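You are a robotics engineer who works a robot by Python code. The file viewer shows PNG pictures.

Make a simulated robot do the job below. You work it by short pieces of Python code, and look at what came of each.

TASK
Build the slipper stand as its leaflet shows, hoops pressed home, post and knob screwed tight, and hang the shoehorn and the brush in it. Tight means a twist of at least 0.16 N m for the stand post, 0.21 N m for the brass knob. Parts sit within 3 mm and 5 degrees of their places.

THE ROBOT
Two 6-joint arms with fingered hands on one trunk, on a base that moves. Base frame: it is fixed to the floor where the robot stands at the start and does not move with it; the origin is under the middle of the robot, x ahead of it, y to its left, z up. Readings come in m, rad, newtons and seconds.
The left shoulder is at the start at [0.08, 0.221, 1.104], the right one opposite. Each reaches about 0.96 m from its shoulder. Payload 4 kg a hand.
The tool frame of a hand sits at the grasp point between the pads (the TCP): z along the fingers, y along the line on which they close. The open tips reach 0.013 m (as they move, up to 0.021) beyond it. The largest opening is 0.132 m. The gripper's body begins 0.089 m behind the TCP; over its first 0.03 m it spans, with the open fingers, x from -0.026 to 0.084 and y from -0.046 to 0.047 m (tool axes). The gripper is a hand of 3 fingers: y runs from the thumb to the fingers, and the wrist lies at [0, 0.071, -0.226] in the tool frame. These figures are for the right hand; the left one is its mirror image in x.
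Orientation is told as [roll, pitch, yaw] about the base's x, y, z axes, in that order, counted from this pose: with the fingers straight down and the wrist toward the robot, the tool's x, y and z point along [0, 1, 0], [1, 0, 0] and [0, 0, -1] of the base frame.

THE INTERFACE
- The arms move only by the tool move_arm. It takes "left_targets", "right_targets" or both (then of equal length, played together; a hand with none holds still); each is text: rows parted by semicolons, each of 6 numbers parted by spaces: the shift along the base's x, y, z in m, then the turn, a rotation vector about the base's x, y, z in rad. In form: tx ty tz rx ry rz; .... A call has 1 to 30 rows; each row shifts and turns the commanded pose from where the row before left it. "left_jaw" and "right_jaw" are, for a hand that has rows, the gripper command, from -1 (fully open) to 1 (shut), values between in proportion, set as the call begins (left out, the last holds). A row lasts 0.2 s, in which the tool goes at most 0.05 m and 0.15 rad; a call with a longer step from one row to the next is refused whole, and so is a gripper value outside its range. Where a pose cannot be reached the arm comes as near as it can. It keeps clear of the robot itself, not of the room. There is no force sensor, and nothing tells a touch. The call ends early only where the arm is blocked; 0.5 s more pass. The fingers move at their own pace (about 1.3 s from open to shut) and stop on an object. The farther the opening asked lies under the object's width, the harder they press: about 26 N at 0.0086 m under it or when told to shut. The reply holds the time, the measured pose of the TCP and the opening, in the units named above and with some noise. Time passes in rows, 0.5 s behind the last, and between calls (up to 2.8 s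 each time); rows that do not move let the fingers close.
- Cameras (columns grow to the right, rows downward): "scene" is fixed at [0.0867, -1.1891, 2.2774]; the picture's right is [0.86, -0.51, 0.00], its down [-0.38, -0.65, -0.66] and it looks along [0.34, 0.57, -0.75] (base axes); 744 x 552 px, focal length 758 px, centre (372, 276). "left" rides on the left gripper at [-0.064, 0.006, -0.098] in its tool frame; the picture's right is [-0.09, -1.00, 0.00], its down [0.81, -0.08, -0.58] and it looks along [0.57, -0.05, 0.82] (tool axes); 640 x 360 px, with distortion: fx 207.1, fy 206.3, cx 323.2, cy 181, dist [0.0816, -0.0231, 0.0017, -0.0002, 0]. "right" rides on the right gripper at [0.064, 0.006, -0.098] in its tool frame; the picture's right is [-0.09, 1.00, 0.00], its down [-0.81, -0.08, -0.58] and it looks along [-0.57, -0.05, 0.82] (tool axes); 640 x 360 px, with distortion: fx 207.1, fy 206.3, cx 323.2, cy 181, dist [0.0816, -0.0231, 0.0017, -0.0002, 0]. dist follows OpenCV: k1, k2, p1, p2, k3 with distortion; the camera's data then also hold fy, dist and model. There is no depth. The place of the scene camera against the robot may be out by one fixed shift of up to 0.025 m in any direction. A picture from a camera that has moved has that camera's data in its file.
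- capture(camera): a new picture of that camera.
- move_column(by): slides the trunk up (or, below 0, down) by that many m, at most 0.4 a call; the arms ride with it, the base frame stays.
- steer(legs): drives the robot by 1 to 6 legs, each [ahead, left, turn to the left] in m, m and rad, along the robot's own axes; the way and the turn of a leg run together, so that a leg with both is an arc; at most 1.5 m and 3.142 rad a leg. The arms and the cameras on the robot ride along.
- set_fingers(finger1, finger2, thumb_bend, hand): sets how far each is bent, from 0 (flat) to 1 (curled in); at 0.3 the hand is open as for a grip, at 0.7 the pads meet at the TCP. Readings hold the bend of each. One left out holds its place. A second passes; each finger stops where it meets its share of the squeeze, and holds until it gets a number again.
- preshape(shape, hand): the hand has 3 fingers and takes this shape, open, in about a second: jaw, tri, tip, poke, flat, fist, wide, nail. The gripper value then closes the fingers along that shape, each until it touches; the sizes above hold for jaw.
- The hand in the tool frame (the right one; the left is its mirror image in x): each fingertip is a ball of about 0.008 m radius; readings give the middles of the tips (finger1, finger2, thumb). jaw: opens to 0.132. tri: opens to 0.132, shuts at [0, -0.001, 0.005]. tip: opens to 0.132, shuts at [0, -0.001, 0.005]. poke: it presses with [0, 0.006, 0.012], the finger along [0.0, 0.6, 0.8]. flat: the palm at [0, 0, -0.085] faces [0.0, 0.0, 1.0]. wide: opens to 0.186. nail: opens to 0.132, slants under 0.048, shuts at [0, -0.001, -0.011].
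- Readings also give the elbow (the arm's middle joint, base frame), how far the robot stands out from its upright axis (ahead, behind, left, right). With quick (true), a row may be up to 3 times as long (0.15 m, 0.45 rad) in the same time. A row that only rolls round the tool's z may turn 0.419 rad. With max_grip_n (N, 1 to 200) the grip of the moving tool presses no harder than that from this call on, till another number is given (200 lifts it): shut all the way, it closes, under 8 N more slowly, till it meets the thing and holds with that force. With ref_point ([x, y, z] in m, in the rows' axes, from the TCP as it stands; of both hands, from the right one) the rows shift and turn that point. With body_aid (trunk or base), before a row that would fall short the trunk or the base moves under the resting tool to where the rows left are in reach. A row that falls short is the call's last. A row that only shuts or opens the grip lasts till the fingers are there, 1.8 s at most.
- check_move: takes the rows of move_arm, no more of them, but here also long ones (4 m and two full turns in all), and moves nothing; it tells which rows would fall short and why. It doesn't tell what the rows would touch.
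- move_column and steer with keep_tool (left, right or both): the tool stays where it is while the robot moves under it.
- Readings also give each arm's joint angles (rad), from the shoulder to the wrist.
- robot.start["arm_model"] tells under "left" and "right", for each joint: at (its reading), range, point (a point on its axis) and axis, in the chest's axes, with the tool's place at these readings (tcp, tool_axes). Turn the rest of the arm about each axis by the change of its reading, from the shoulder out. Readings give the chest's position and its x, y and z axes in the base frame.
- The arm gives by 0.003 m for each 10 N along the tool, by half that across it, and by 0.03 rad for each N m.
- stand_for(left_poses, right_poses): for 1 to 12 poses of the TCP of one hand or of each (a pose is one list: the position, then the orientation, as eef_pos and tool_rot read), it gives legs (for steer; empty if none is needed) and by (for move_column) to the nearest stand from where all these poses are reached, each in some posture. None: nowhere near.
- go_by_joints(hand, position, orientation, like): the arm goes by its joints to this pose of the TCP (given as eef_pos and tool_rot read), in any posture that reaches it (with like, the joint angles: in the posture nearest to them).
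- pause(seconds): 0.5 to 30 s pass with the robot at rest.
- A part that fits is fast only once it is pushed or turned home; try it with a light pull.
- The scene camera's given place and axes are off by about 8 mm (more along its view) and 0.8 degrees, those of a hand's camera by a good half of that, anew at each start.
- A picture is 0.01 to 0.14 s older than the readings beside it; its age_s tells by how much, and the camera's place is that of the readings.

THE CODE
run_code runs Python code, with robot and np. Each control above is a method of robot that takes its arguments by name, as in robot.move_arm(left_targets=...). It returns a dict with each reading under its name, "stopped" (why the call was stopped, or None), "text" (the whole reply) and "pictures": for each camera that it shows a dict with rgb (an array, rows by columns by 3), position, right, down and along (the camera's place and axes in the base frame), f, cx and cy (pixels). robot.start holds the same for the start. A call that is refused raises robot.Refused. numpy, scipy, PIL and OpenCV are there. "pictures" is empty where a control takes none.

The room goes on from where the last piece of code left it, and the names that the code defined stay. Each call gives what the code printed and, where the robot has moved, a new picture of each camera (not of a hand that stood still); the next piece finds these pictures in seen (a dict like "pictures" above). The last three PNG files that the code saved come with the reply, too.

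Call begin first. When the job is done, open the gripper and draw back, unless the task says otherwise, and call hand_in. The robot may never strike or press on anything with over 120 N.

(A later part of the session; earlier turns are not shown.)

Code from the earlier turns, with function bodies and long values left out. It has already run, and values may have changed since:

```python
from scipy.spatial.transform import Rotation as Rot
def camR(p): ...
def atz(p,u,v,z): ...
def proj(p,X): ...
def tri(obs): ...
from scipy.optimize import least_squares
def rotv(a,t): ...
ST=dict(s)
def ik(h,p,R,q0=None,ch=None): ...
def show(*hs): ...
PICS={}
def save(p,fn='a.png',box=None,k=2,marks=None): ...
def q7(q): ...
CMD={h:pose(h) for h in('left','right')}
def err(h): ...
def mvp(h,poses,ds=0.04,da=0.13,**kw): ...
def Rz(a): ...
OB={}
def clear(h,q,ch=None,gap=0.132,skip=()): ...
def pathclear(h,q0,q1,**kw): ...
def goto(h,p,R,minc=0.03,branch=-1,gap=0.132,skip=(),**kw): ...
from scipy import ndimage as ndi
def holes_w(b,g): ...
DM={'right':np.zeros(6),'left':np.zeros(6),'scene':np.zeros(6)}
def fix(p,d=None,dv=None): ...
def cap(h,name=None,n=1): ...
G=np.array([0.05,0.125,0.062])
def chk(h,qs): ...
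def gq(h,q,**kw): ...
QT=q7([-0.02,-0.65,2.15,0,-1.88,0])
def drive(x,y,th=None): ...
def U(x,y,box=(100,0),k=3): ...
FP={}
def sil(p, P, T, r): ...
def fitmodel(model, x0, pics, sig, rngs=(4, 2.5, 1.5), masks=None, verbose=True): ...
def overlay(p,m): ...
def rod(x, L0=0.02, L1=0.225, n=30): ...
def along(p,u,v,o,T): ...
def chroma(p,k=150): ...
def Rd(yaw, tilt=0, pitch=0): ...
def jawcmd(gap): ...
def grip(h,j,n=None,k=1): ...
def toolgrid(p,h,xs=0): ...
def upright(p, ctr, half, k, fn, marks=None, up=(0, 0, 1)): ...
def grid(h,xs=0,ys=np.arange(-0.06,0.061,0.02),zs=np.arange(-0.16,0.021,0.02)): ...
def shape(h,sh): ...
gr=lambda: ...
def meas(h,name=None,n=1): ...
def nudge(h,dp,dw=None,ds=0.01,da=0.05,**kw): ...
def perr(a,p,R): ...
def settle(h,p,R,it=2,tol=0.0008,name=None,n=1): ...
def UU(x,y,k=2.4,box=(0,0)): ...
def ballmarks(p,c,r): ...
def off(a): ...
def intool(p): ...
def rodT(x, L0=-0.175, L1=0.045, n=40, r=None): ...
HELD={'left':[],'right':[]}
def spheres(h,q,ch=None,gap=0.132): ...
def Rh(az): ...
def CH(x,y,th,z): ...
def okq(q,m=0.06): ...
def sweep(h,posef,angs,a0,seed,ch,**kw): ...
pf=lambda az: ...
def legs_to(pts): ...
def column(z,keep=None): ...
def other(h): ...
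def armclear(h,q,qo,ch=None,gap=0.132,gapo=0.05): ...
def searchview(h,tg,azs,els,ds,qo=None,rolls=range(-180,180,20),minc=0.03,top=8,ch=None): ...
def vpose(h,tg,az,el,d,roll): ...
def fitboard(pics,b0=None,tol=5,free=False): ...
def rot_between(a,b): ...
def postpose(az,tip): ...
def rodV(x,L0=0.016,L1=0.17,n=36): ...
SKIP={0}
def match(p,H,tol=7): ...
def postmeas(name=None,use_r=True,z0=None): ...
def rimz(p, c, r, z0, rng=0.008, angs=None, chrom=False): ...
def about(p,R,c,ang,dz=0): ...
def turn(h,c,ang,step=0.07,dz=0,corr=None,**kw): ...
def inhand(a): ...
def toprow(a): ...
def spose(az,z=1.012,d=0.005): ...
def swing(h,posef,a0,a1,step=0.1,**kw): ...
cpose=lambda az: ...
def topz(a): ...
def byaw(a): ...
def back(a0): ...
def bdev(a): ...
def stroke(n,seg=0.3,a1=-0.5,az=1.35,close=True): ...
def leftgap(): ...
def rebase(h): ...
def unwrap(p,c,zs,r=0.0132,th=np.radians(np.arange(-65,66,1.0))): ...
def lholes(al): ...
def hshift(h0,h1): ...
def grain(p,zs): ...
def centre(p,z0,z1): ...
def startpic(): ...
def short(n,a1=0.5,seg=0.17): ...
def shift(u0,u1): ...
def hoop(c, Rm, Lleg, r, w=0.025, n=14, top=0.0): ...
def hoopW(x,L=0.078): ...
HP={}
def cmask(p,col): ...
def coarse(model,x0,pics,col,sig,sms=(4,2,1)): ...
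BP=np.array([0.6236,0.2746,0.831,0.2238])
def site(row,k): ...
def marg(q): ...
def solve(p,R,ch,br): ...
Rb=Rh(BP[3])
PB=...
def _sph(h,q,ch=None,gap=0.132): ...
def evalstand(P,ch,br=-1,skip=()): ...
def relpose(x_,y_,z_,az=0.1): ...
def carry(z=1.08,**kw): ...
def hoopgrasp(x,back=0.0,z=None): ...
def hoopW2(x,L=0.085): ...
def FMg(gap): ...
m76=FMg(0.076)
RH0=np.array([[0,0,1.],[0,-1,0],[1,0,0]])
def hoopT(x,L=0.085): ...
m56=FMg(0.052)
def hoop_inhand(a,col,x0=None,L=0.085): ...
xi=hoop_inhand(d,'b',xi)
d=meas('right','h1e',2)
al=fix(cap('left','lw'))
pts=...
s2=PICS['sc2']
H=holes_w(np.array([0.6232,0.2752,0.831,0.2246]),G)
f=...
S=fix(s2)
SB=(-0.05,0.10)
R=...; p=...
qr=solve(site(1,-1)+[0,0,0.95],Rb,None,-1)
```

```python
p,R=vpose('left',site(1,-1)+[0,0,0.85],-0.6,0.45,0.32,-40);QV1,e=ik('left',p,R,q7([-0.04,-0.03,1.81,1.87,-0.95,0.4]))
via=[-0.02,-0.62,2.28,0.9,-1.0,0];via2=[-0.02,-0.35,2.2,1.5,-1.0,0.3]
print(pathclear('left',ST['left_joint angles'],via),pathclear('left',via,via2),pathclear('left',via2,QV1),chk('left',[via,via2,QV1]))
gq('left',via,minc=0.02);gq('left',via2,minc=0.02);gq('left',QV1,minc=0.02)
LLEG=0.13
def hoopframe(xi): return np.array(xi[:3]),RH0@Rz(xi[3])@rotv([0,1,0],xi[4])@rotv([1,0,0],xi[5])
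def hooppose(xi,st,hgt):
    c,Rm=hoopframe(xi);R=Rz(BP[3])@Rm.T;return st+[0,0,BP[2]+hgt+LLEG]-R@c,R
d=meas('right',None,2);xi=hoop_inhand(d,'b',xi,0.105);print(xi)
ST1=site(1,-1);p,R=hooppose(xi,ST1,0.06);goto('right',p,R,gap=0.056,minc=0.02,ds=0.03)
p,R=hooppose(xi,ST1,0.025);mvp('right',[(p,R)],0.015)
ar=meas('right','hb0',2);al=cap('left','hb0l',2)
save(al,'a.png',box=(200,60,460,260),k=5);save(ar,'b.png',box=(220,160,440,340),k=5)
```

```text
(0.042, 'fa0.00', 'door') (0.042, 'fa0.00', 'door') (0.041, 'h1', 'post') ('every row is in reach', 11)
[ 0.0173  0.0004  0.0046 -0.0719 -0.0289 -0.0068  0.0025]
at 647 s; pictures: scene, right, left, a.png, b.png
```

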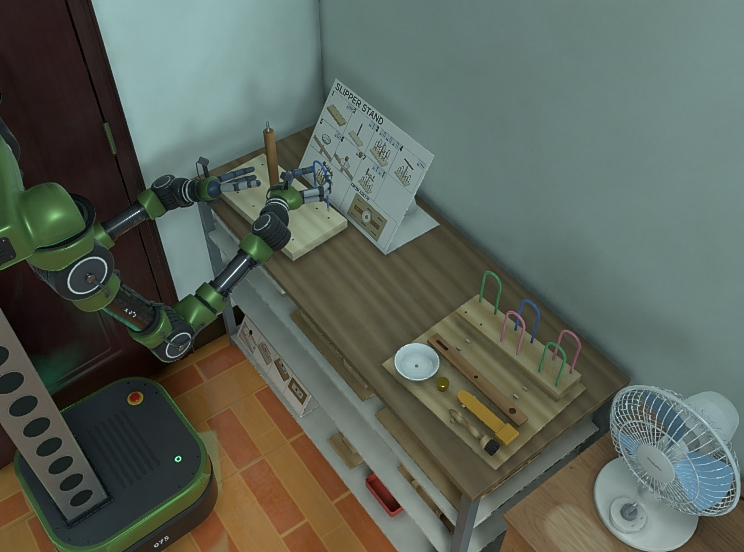

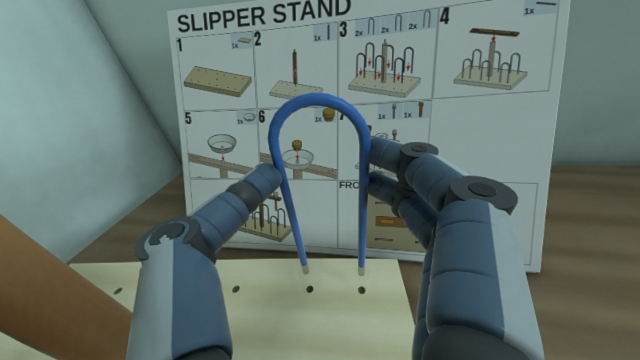

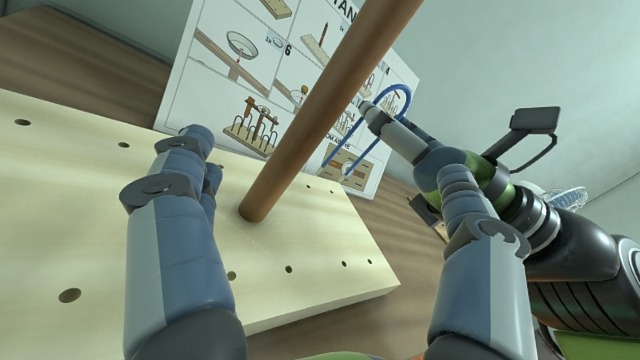

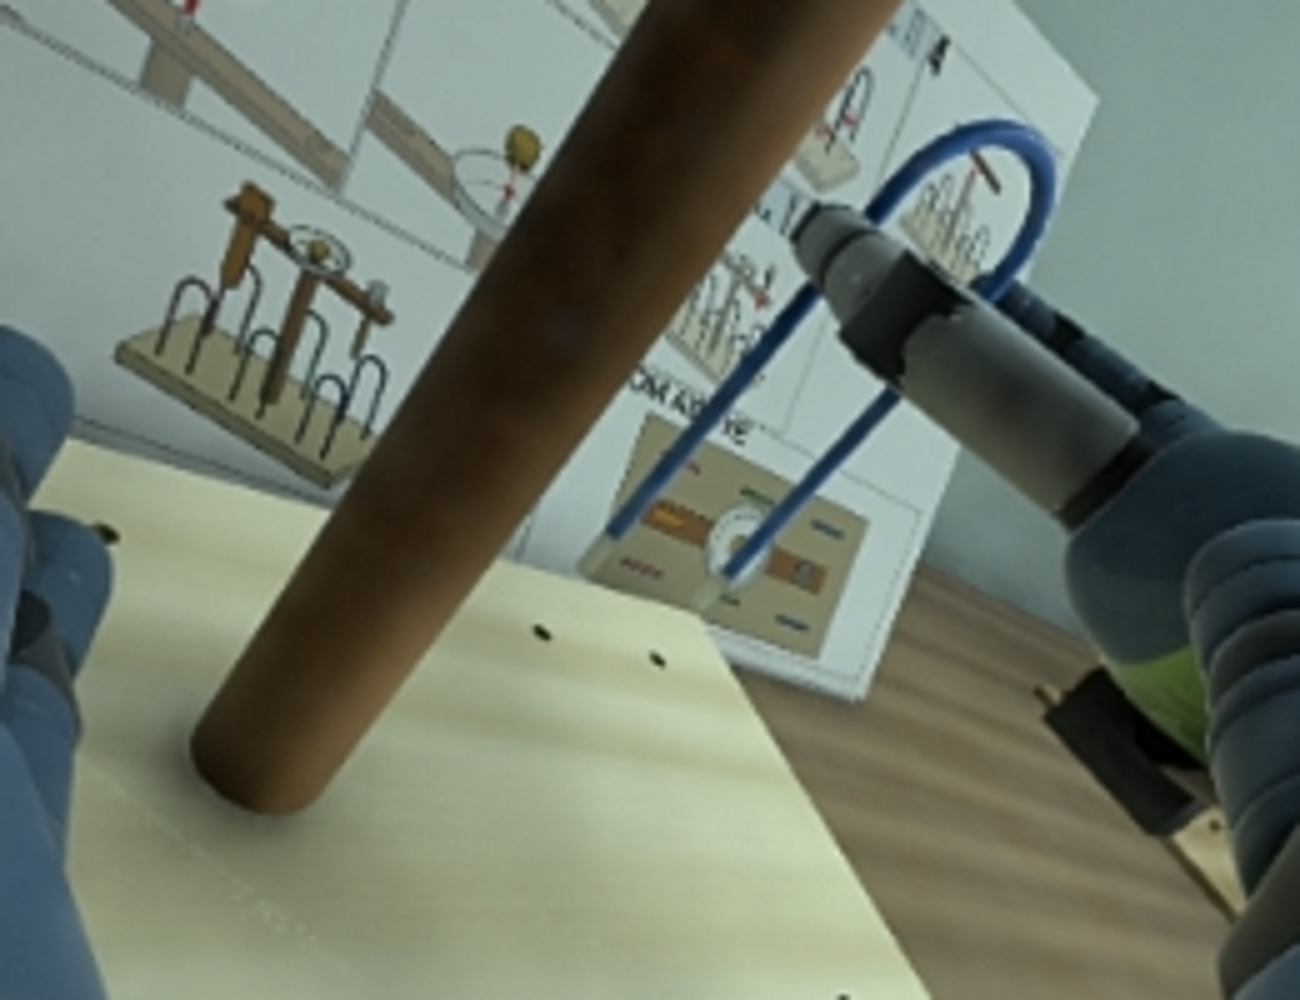

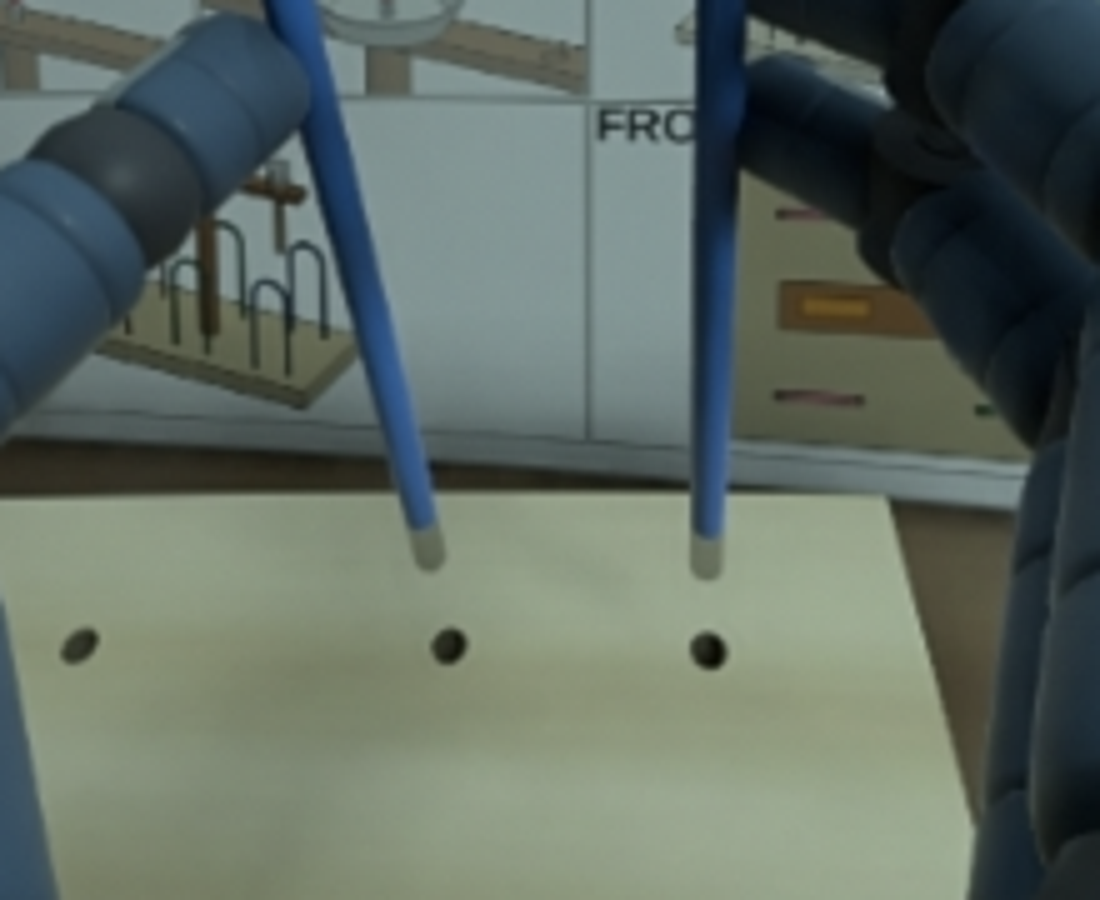

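```python
b,(Ar,Al)=fitboard([ar,al])
for nm,u1,u2 in(('tipL',(591,569),(430,566)),('tipR',(699,606),(706,574)),('colL',(612,538),(424,528)),('colR',(727,578),(707,538))):
    print(nm,tri([(Al,*U(*u1,(200,60),5)),(Ar,*U(*u2,(220,160),5))]))
def hoopB(x,L=0.11): return hoop(x[:3],Rz(x[3])@rotv([0,1,0],x[4])@rotv([1,0,0],x[5]),L,x[6],n=20)
def toW(a,xi):
    c,Rm=hoopframe(xi);e=Rot.from_matrix(a['tR']@Rm).as_euler('ZYX');return np.r_[a['tp']+a['tR']@c,e,xi[6]]
def toT(a,xw):
    Rm=a['tR'].T@Rz(xw[3])@rotv([0,1,0],xw[4])@rotv([1,0,0],xw[5]);return np.r_[a['tR'].T@(xw[:3]-a['tp']),Rot.from_matrix(RH0.T@Rm).as_euler('ZYX'),xw[6]]
def hoop2(ar,Ar,Al,xi,col,rngs=(3,2,1.5)):
    sg=[0.004,0.004,0.004,0.06,0.06,0.03,0.0003];x0=toW(ar,xi)
    def cm(p,m=None):
        q=chroma(p);return q
    mk=[ndi.binary_dilation(cmask(p,col)>0.5,iterations=2)==0 for p in(Ar,Al)];mk[0]|=m56>0
    return fitmodel(hoopB,x0,[chroma(Ar),chroma(Al)],sg,rngs=rngs,masks=mk,verbose=False)
xi2=hoop_inhand(ar,'b',xi,0.105);print(xi2)
xw=hoop2(ar,Ar,Al,xi2,'b');print(xw,toT(ar,xw))
save(Al,'a.png',box=(290,60,440,210),k=7,marks=overlay(Al,hoopB(xw)));save(Ar,'b.png',box=(220,80,440,310),k=4.5,marks=overlay(Ar,hoopB(xw)))
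```

```text
board [0.6234 0.275  0.8312 0.2238] n [4, 5] med 0.046
tipL (array([0.7067, 0.1916, 0.8582]), [0.0001, 0.0001])
tipR (array([0.7183, 0.1433, 0.8557]), [0.0002, 0.0002])
colL (array([0.7076, 0.1916, 0.8694]), [0.0006, 0.0006])
colR (array([0.7168, 0.1432, 0.8697]), [0.0005, 0.0005])
[ 0.0173  0.0005  0.0047 -0.0703 -0.0292 -0.0067  0.0025]
[ 0.7118  0.167   0.9854  0.2184 -0.0188  0.0012  0.0025] [ 0.0173  0.0009  0.0047 -0.0735 -0.0411 -0.002   0.0025]
at 647 s; pictures: a.png, b.png
```

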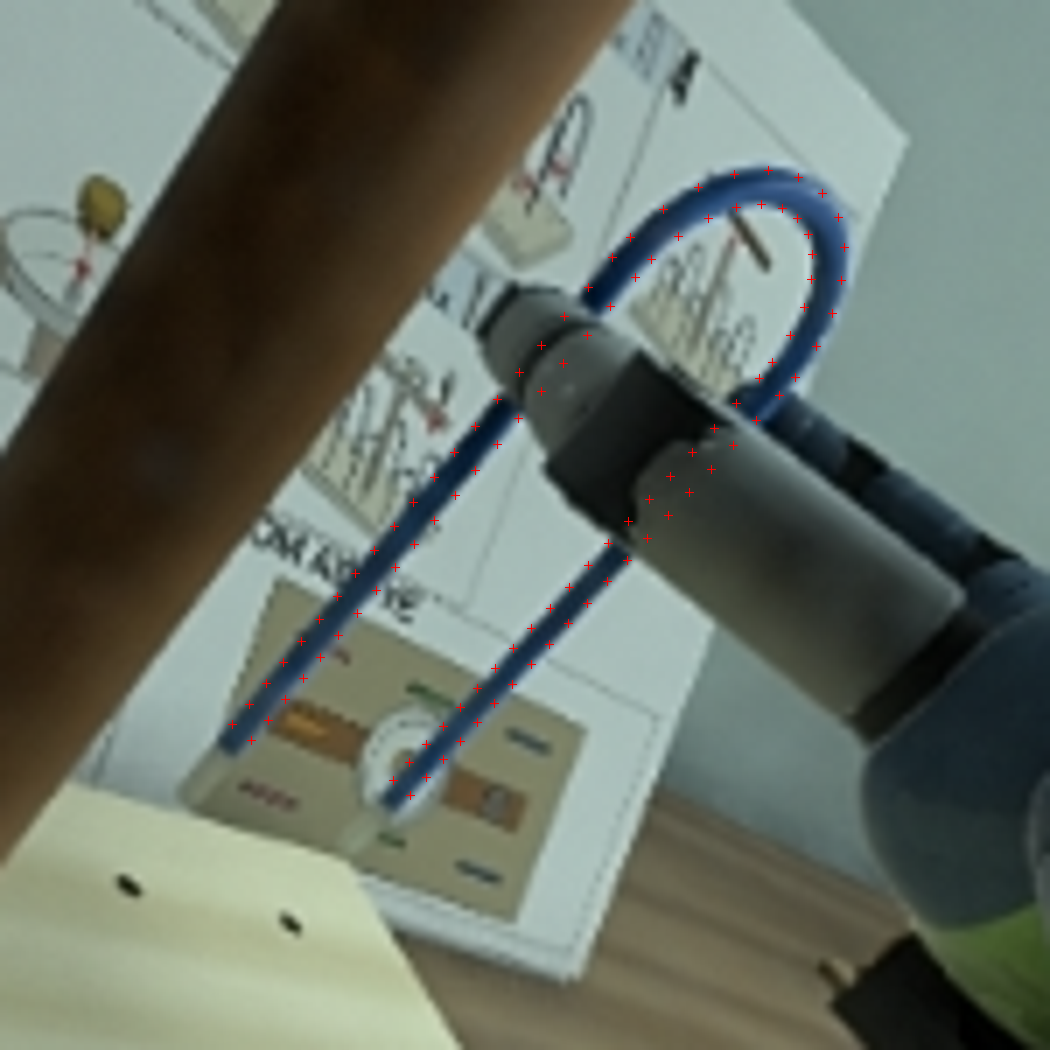

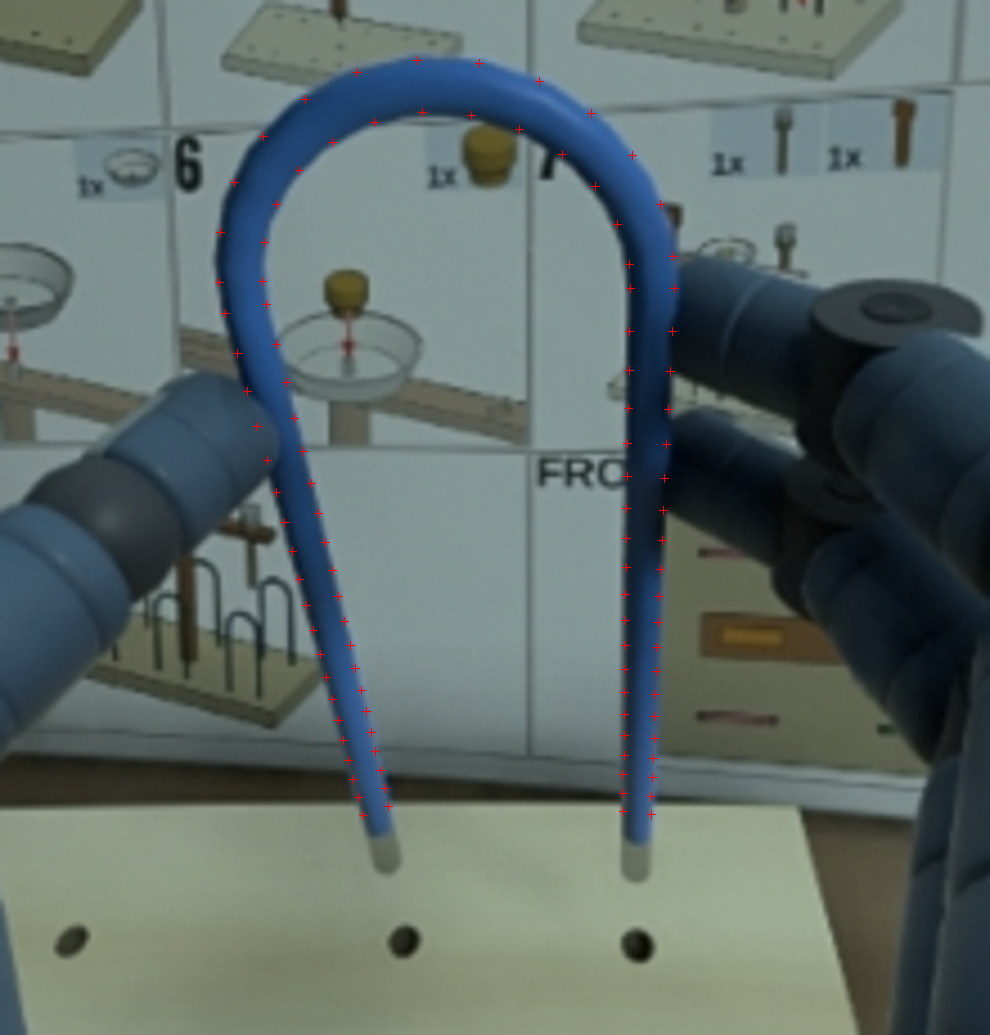

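```python
import io,contextlib
def quiet(f,*a,**k):
    with contextlib.redirect_stdout(io.StringIO()): return f(*a,**k)
def Rw(xw): return Rz(xw[3])@rotv([0,1,0],xw[4])@rotv([1,0,0],xw[5])
def sidx(row,k): j=1+(0 if row<0 else 6)+2*(1-k);return {j,j+1}
HS_={}
def hmeas(row,k,col,use_left=True,near=False,name=None):
    global SKIP
    SKIP={0}|HS_.get('used',set())|(sidx(row,k) if near else set())
    ar=meas('right',name,1)
    if use_left:
        al=cap('left',None,1);b,(Ar,Al)=quiet(fitboard,[ar,al],tol=4);xw=hoop2(ar,Ar,Al,HS_['xi'],col);HS_['xi']=toT(ar,xw)
    else:
        b,(Ar,)=quiet(fitboard,[ar],tol=4);Al=None;HS_['xi']=hoop_inhand(ar,col,HS_['xi'],0.105)
        Rt=camR(Ar)@camR(intool(ar)).T;xw=toW({'tR':Rt,'tp':Ar['position']-Rt@intool(ar)['position']},HS_['xi'])
    st=b[:3]+Rz(b[3])@np.array([row*0.062,k*0.125,0]);tip=xw[:3]-LLEG*Rw(xw)[:,2]
    e=Rz(b[3]).T@(tip-st);w=Rot.from_matrix(Rz(b[3])@Rw(xw).T).as_rotvec()
    print('tip',np.round(e*1000,2),'rot',np.round(-Rz(b[3]).T@w*1000,0),'inhand',HS_['xi'][:6],'off',off(ar)[0],'t',ST['time'])
    HS_.update(xw=xw,b=b,Ar=Ar,Al=Al,ar=ar,tip=tip,st=st,w=w,e=e);return e,w
def hgo(hgt,rot=1.0,xy=1.0,ds=0.008):
    p,R=CMD['right'];Q=Rot.from_rotvec(HS_['w']*rot).as_matrix();arm=HS_['tip']-HS_['ar']['mp']
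    d=HS_['st']+[0,0,hgt]-HS_['tip'];d[:2]*=xy
    mvp('right',[(p+d+arm-Q@arm,Q@R)],ds,0.03)
HS_['xi']=toT(ar,xw);HS_['used']=set()
hmeas(1,-1,'b');hgo(0.008);hmeas(1,-1,'b',near=True);hgo(0.003);hmeas(1,-1,'b',near=True)
def hview():
    ims=[upright(p,HS_['st']+[0,0,0.01],(0.045,0.028),11,None) for p in(HS_['Ar'],HS_['Al']) if p is not None];save(np.vstack(ims),k=1)
hview()
```

```text
tip [ 2.49  0.26 24.27] rot [  1. -18.  -5.] inhand [ 0.0174  0.0009  0.0047 -0.0736 -0.0405 -0.0024] off [ 0.1  0.9 -0.5] t 647.3
tip [-0.3   1.    7.39] rot [ 2.  9. -4.] inhand [ 0.0176  0.0005  0.0045 -0.0811 -0.0415 -0.0013] off [ 0.8  1.3 -1.2] t 648.8
tip [-0.44  0.33  3.74] rot [  2.  -2. -13.] inhand [ 0.0174  0.0005  0.0046 -0.0903 -0.0409 -0.0001] off [-0.   1.2 -0.7] t 649.9
at 650 s; pictures: scene, right, a.png
```

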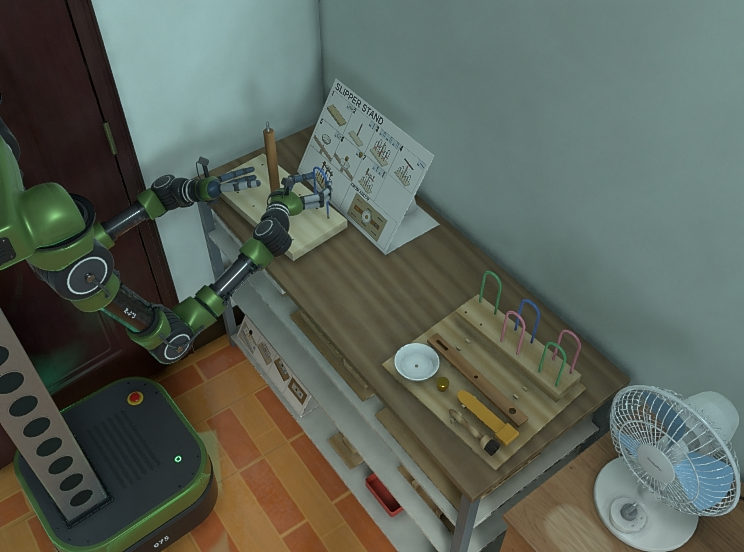

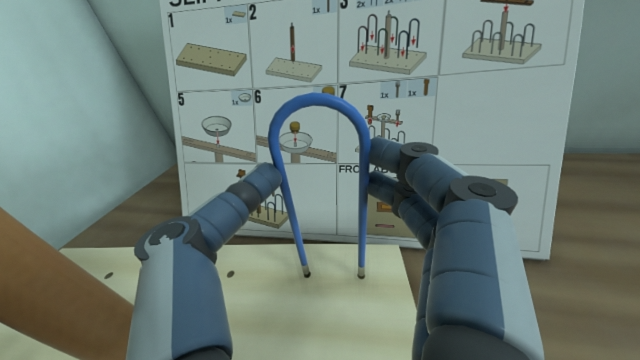

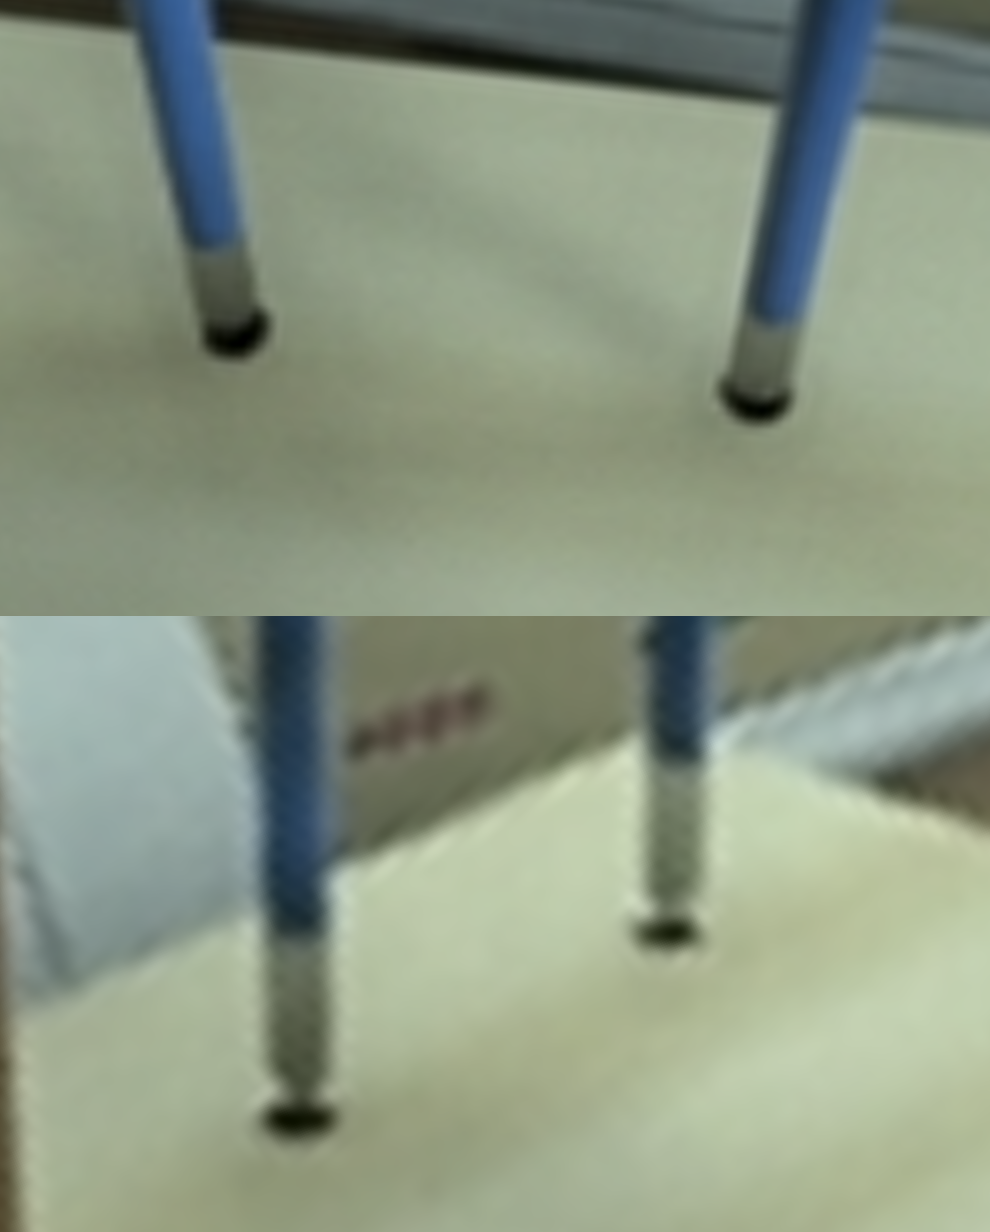

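```python
hgo(-0.003,0.5,0.7,0.003);hmeas(1,-1,'b',near=True)
for i in range(3):
    nudge('right',[0,0,-0.004],ds=0.002);hmeas(1,-1,'b',near=True)
    if off(HS_['ar'])[0][2]>4:break
hview()
```

```text
tip [ 0.05 -0.71 -3.07] rot [ 2.  1. 12.] inhand [ 0.0175  0.0007  0.0047 -0.0726 -0.0378 -0.0013] off [ 0.5  0.6 -0.7] t 651.6
tip [-0.25 -0.69 -6.22] rot [ 2.  1. 15.] inhand [ 0.0175  0.0005  0.0049 -0.0705 -0.0397 -0.001 ] off [-0.1 -0.1 -0.1] t 652.7
tip [ -0.48   0.14 -10.66] rot [ 4.  2. 10.] inhand [ 0.0173  0.0006  0.0045 -0.0753 -0.0363  0.0005] off [ 0.3  1.2 -0.3] t 653.9
tip [ -0.3   -0.54 -15.03] rot [ 4.  4. 20.] inhand [ 0.0174  0.001   0.005  -0.0643 -0.0357 -0.0001] off [-0.1  0.5 -0.4] t 655.1
at 655 s; pictures: scene, right, a.png
```

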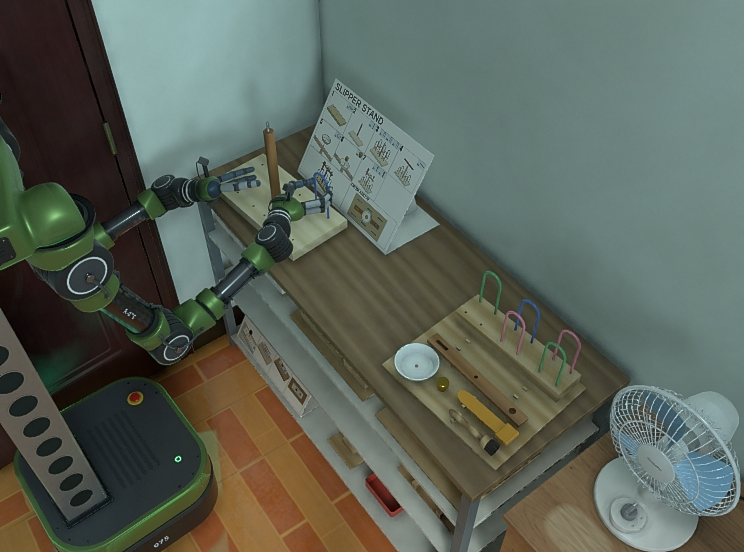

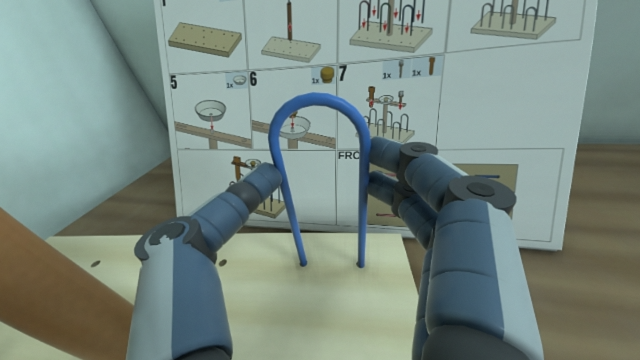

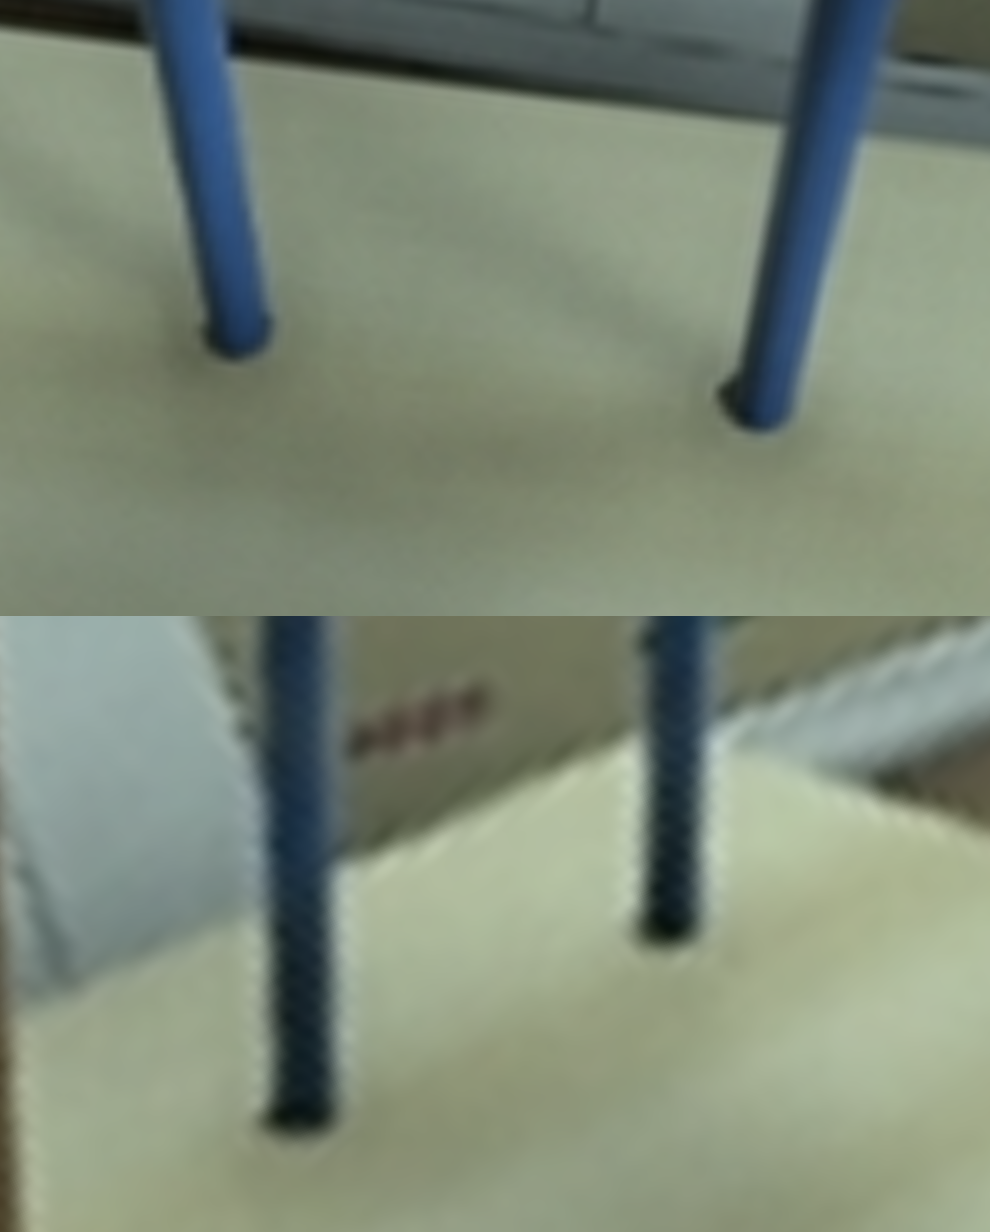

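```python
for i in range(8):
    nudge('right',[0,0,-0.002],ds=0.001);hmeas(1,-1,'b',near=True)
    if off(HS_['ar'])[0][2]>3.3 or HS_['xi'][0]>0.0195:break
hview()
```

```text
tip [  0.03  -0.78 -16.68] rot [ 1.  7. 27.] inhand [ 0.0168  0.0009  0.0056 -0.0587 -0.0308 -0.0029] off [0.4 0.9 0.5] t 656.2
tip [  0.04  -0.15 -17.01] rot [-2. -0. 16.] inhand [ 0.0182  0.0004  0.0052 -0.07   -0.0377 -0.0023] off [-0.6  0.7  0.5] t 657.3
tip [  0.29   0.17 -17.07] rot [1. 5. 7.] inhand [ 0.0182  0.0006  0.0054 -0.0808 -0.03   -0.0001] off [0.1 1.2 2.7] t 658.2
tip [  0.65   0.09 -17.02] rot [0. 2. 6.] inhand [ 0.0184  0.0006  0.0053 -0.082  -0.032  -0.0005] off [0.2 1.2 4.5] t 659.2
at 659 s; pictures: scene, a.png
```

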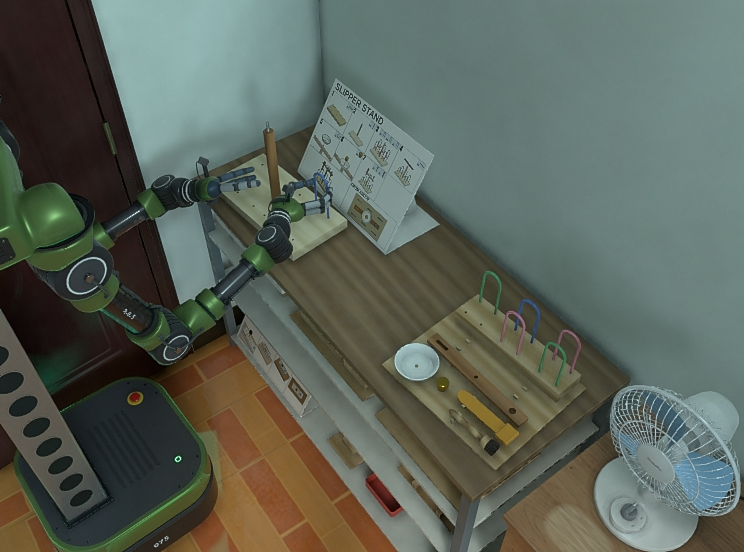

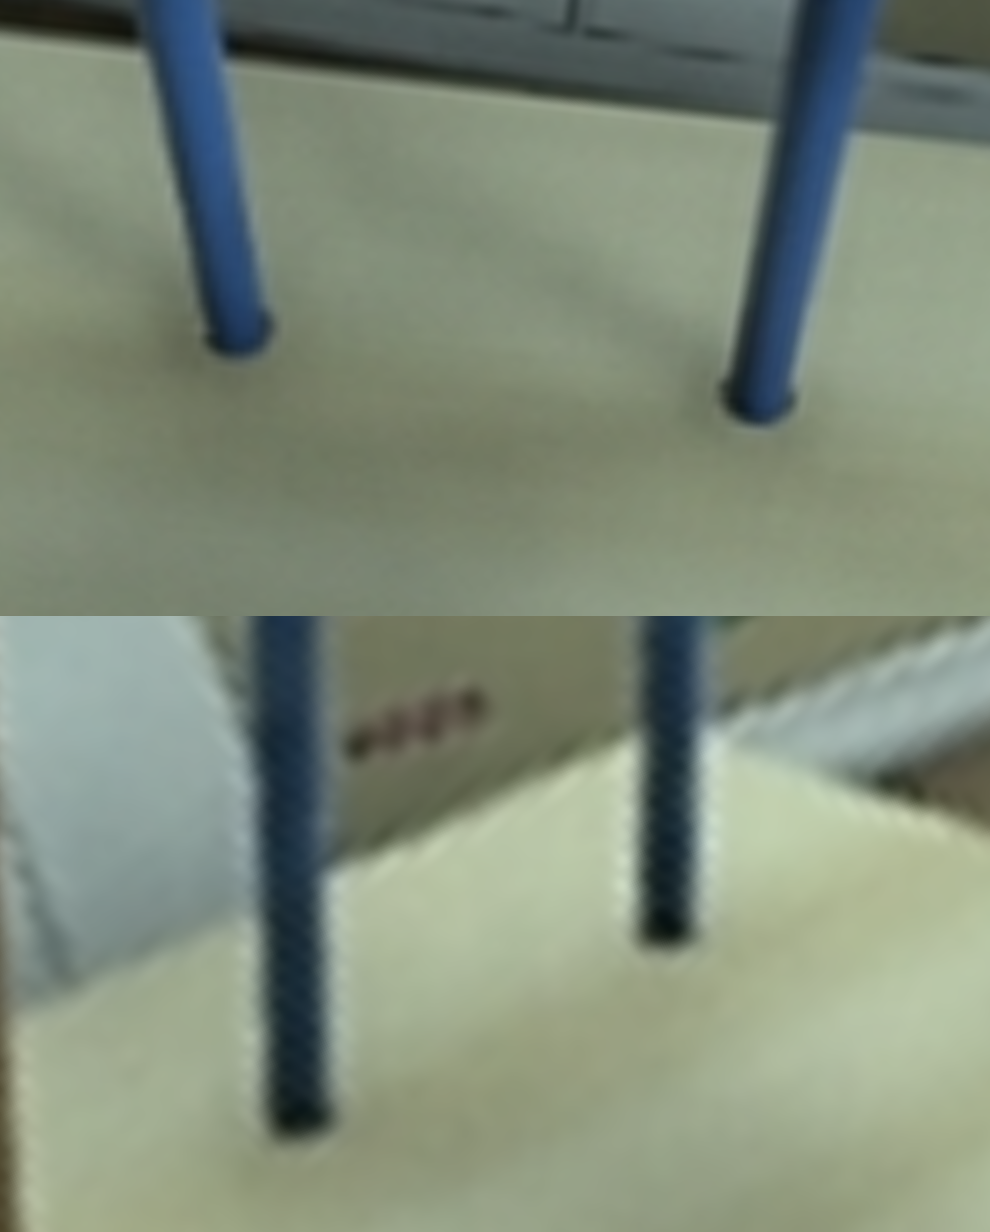

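```python
grip('right',1,26);nudge('right',[0,0,-0.002],ds=0.001);hmeas(1,-1,'b',near=True)
o=off(HS_['ar'])[0][2]*0.001
nudge('right',[0,0,o+0.0005],ds=0.002);hmeas(1,-1,'b',near=True);i0=HS_['Al']['rgb'].copy();z0=HS_['ar']['mp'][2]
nudge('right',[0,0,0.0025],ds=0.001);hmeas(1,-1,'b',near=True);i1=HS_['Al']['rgb'].copy();print(HS_['ar']['mp'][2]-z0)
nudge('right',[0,0,-0.004],ds=0.001);hmeas(1,-1,'b',near=True)
save(np.clip(128+3*(i1.astype(float)-i0),0,255),k=2)
```

```text
tip [  0.45  -0.13 -16.92] rot [ 1.  2. 19.] inhand [ 0.0197  0.0002  0.0088 -0.0871 -0.0252 -0.0035] off [-2.9 -0.7  5.1] t 661.1
tip [  0.61   0.02 -16.9 ] rot [1. 3. 3.] inhand [ 0.0188  0.0001  0.0077 -0.1057 -0.0328 -0.0002] off [-1.5 -0.2  0.6] t 662.4
tip [  0.59  -0.33 -16.49] rot [-0.  1. 17.] inhand [ 0.0185  0.0005  0.008  -0.0908 -0.0367  0.0013] off [-2.2 -0.2 -1.2] t 663.6
0.0007025392637823868
tip [  0.36  -0.5  -16.7 ] rot [-0.  4. 23.] inhand [ 0.0188  0.0003  0.0085 -0.0834 -0.0293 -0.0035] off [-2.4 -0.5  2.3] t 665.1
at 665 s; pictures: scene, right, a.png
```

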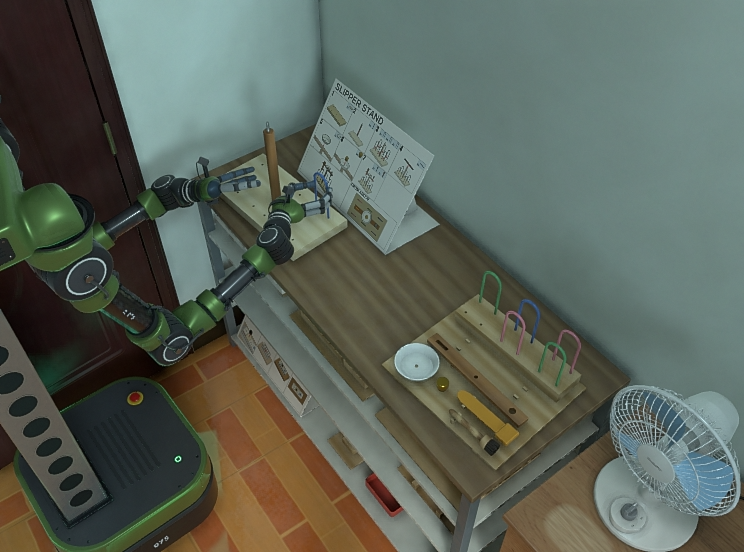

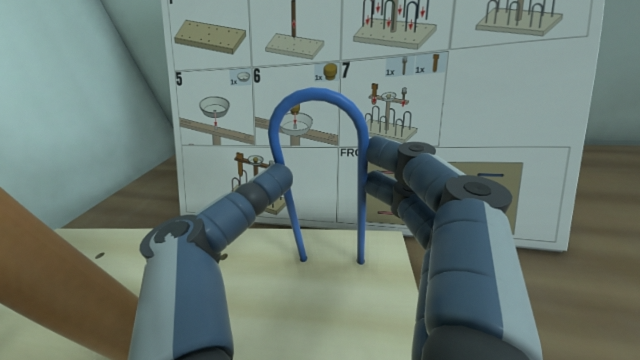

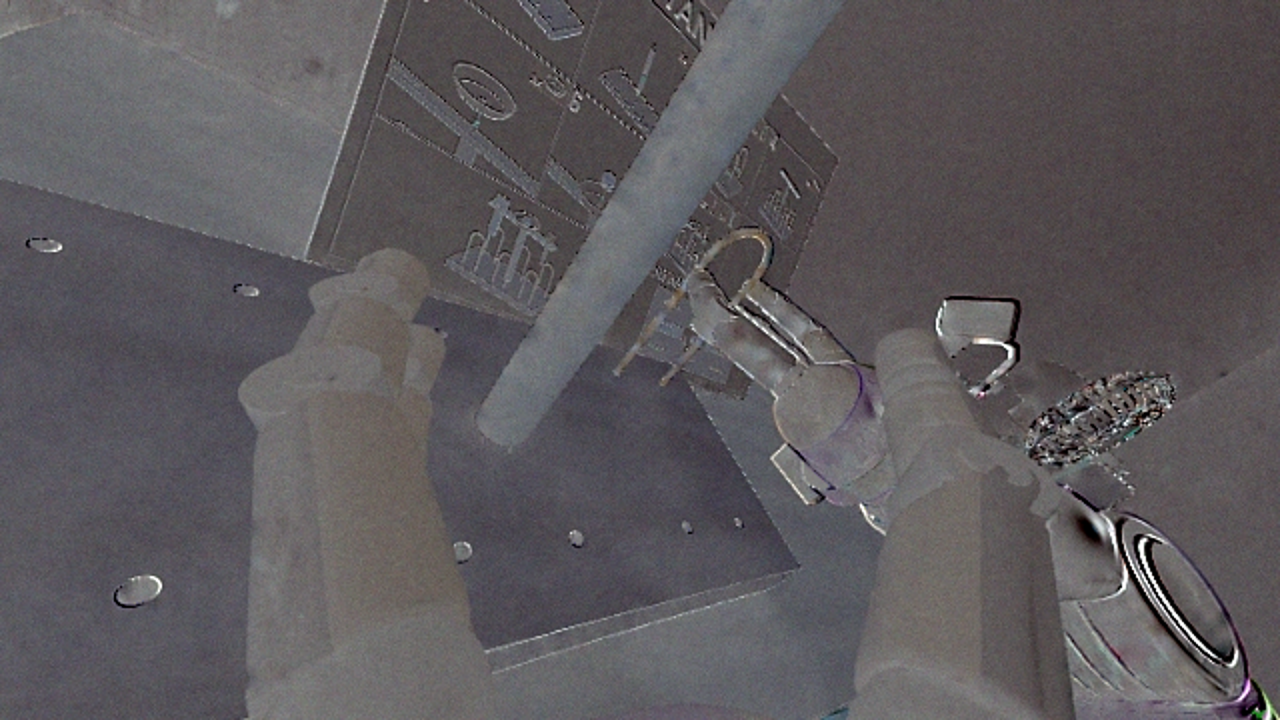

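```python
def addhoop(row,k):
    OB['hoop%d%d'%(row,k)]=(site(row,k)+[0,0,0.902],Rz(BP[3]),np.array([0.003,0.028,0.071]));HS_['used']|=sidx(row,k)
def release(row,k,backd=0.06):
    grip('right',jawcmd(0.078));HELD['right']=[];a=meas('right')
    xi=hoop_inhand(a,HS_['col'],HS_['xi'],0.095);xw=toW(a,xi);print('standing',Rz(BP[3]).T@(xw[:3]-site(row,k)),xw[3:6])
    p,R=CMD['right'];f=Rb[:,2];mvp('right',[(p-backd*f,R)],0.02);addhoop(row,k)
HS_['col']='b';release(1,-1)
p,R=CMD['right'];mvp('right',[(p+[-0.02,-0.02,0.08],R)],0.03)
def tuck():
    gq('left',via2,minc=0.015);gq('left',via,minc=0.015);gq('left',QT,minc=0.015)
def carry(z=1.07,**kw):
    p,R=relpose(0.6,-0.2,z,0.05);return goto('right',p,R,**kw)
carry(gap=0.078,minc=0.02);tuck()
def pick(key,grip_n=13):
    col=key[0];x_=HP[key].copy();x_[2]=0.9392;x_[3]=0.22;x_[4:6]=0
    grip('right',jawcmd(0.076))
    p,R=hoopgrasp(x_,0.045);goto('right',p+[0,0,0.03],R,gap=0.076,skip=('hoops',),minc=0.015)
    a=meas('right',None,1)
    p,R=hoopgrasp(x_,0.002);mvp('right',[(p-0.04*R[:,2],R),(p,R)],0.015)
    b=meas('right',None,2);pics=[fix(a),fix(b)];sg=[0.003,0.003,0.002,0.03,0.03,0.02,0.0002]
    mod=lambda x:hoopW(x,0.085)
    x2=coarse(mod,[*x_[:6],0.0026],pics,col,sg,(2,1));x2=fitmodel(mod,x2,[chroma(q) for q in pics],sg,rngs=(2,1.5),masks=[m76,m76]);print('hoop',x2)
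    xi=toT(b,x2);print('in tool',xi)
    # want the legs at tool z 0.0048 (fingers) and 0.0036 (thumb)
    c,Rm=hoopframe(xi);want=np.array([0.0165,0.0002,0.0042]);Rwant=RH0@Rz(-0.024)
    R2=b['tR']@Rm@Rwant.T;w=Rot.from_matrix(R2@b['tR'].T).as_rotvec();w=w*[0.6,0.6,0.8];R2=Rot.from_rotvec(w).as_matrix()@b['tR'];p2=x2[:3]-R2@want
    nudge('right',p2-b['tp'],w);grip('right',1,grip_n);c=meas('right',None,2);xi=hoop_inhand(c,col,[*want,-0.024,0,0,0.0026]);print('gripped',xi,off(c),ST['right_finger_gap'],ST['right_fingertips'])
    HS_.update(xi=xi,col=col);return c
def lift():
    nudge('right',[0,0,0.045],ds=0.004);nudge('right',[0,0,0.02],ds=0.01);d=meas('right',None,1);HS_['xi']=hoop_inhand(d,HS_['col'],HS_['xi'],0.105);print('lifted',HS_['xi'],ST['right_finger_gap'])
    p,R=CMD['right'];mvp('right',[(p-0.07*R[:,2]+[0,0,0.04],R)],0.025)
    HELD['right']=[((-0.115,sy*0.025,0.005),0.005) for sy in(1,-1)]
STY=(0.1,-0.27)
legs_to([STY]);c=pick('g1');save(c,box=(160,60,480,330),k=3,marks=overlay(intool(c),hoopT(HS_['xi'])))
```

```text
standing [ 0.0009 -0.0006  0.9458] [ 0.2265  0.0152 -0.0051]
base [0.1006, -0.2699, 0.169] [0.623, 0.29, 0.293, 0.348]
n 171 med 0.230156339061244
hoop [ 0.9071 -0.5716  0.9388  0.222   0.0168 -0.0028  0.0027]
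in tool [ 0.0173 -0.0001  0.0069  0.0027  0.0175  0.0004  0.0027]
gripped [ 0.016   0.0016 -0.0002 -0.01   -0.0258 -0.004   0.0027] (array([ 0.6, -0.2, -2.3]), array([ 3.4, -2.7, -3.5])) 0.0492 [[0.0117, 0.0321, 0.0046], [-0.0124, 0.0339, 0.0054], [0.0005, -0.033, 0.0029]]
at 688 s; pictures: scene, right, left, a.png
```

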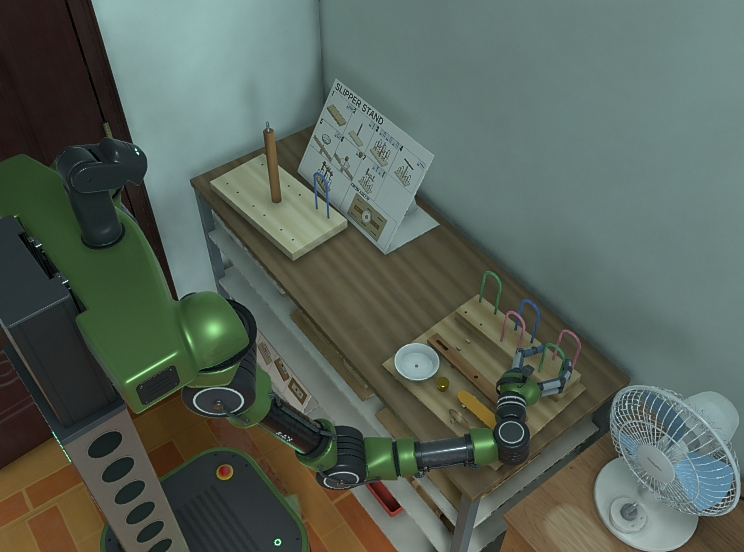

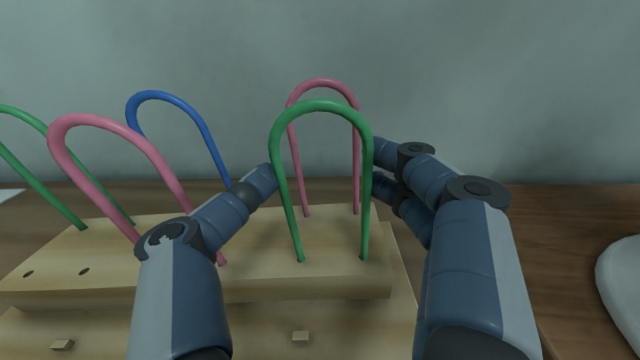

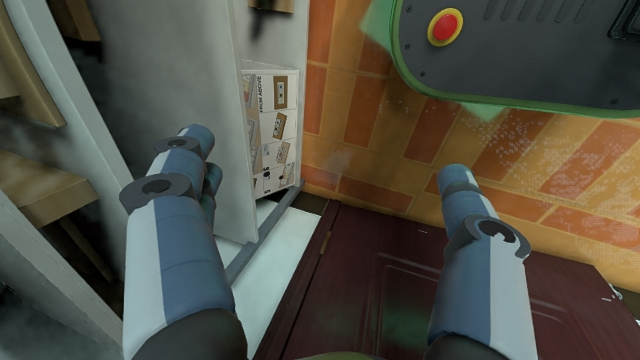

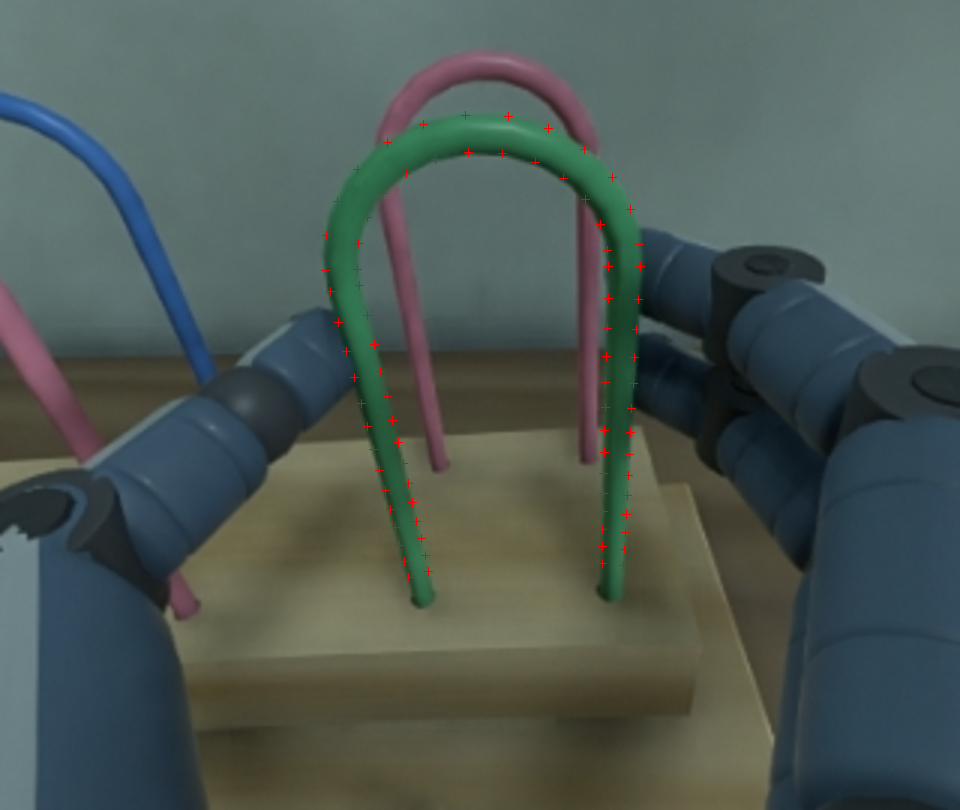

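```python
def regrip(col,n=13,it=3):
    for i in range(it):
        grip('right',jawcmd(0.068));b=meas('right',None,2);xi=hoop_inhand(b,col,HS_['xi']);xw=toW(b,xi)
        lean=xw[4];zt=0.0047+np.clip(lean/0.02,-1,1)*0.0008
        d=b['tR']@np.array([0,xi[1]-0.0005,xi[2]-0.0165*xi[4]-zt]);print('open',xi,'lean',round(lean,3),'move',d)
        nudge('right',d);grip('right',1,n);c=meas('right',None,2);xi=hoop_inhand(c,col,xi);HS_['xi']=xi
        print('gripped',xi,off(c),ST['right_finger_gap'])
        if abs(xi[2]-0.0165*xi[4]-0.0047)<0.0016:break
    return c
c=regrip('g');save(c,box=(160,60,480,330),k=3,marks=overlay(intool(c),hoopT(HS_['xi'])))
```

```text
open [ 0.016   0.001   0.0012 -0.0136 -0.025  -0.007   0.0027] lean -0.018 move [-0.0022 -0.001   0.    ]
gripped [ 0.0162  0.001   0.0018 -0.0106 -0.0277 -0.0037  0.0027] (array([ 1.1, -0.4, -2. ]), array([ 4.6, -3.6, -4.3])) 0.0489
open [ 0.0153  0.0003  0.0031 -0.0114 -0.0213 -0.0073  0.0027] lean -0.017 move [-0.0007  0.      0.    ]
gripped [ 0.0156  0.0012  0.003  -0.011  -0.0257 -0.0082  0.0027] (array([ 0.5,  0.8, -1.6]), array([ 4.2, -3. , -2.9])) 0.0505
at 698 s; pictures: scene, right, a.png
```

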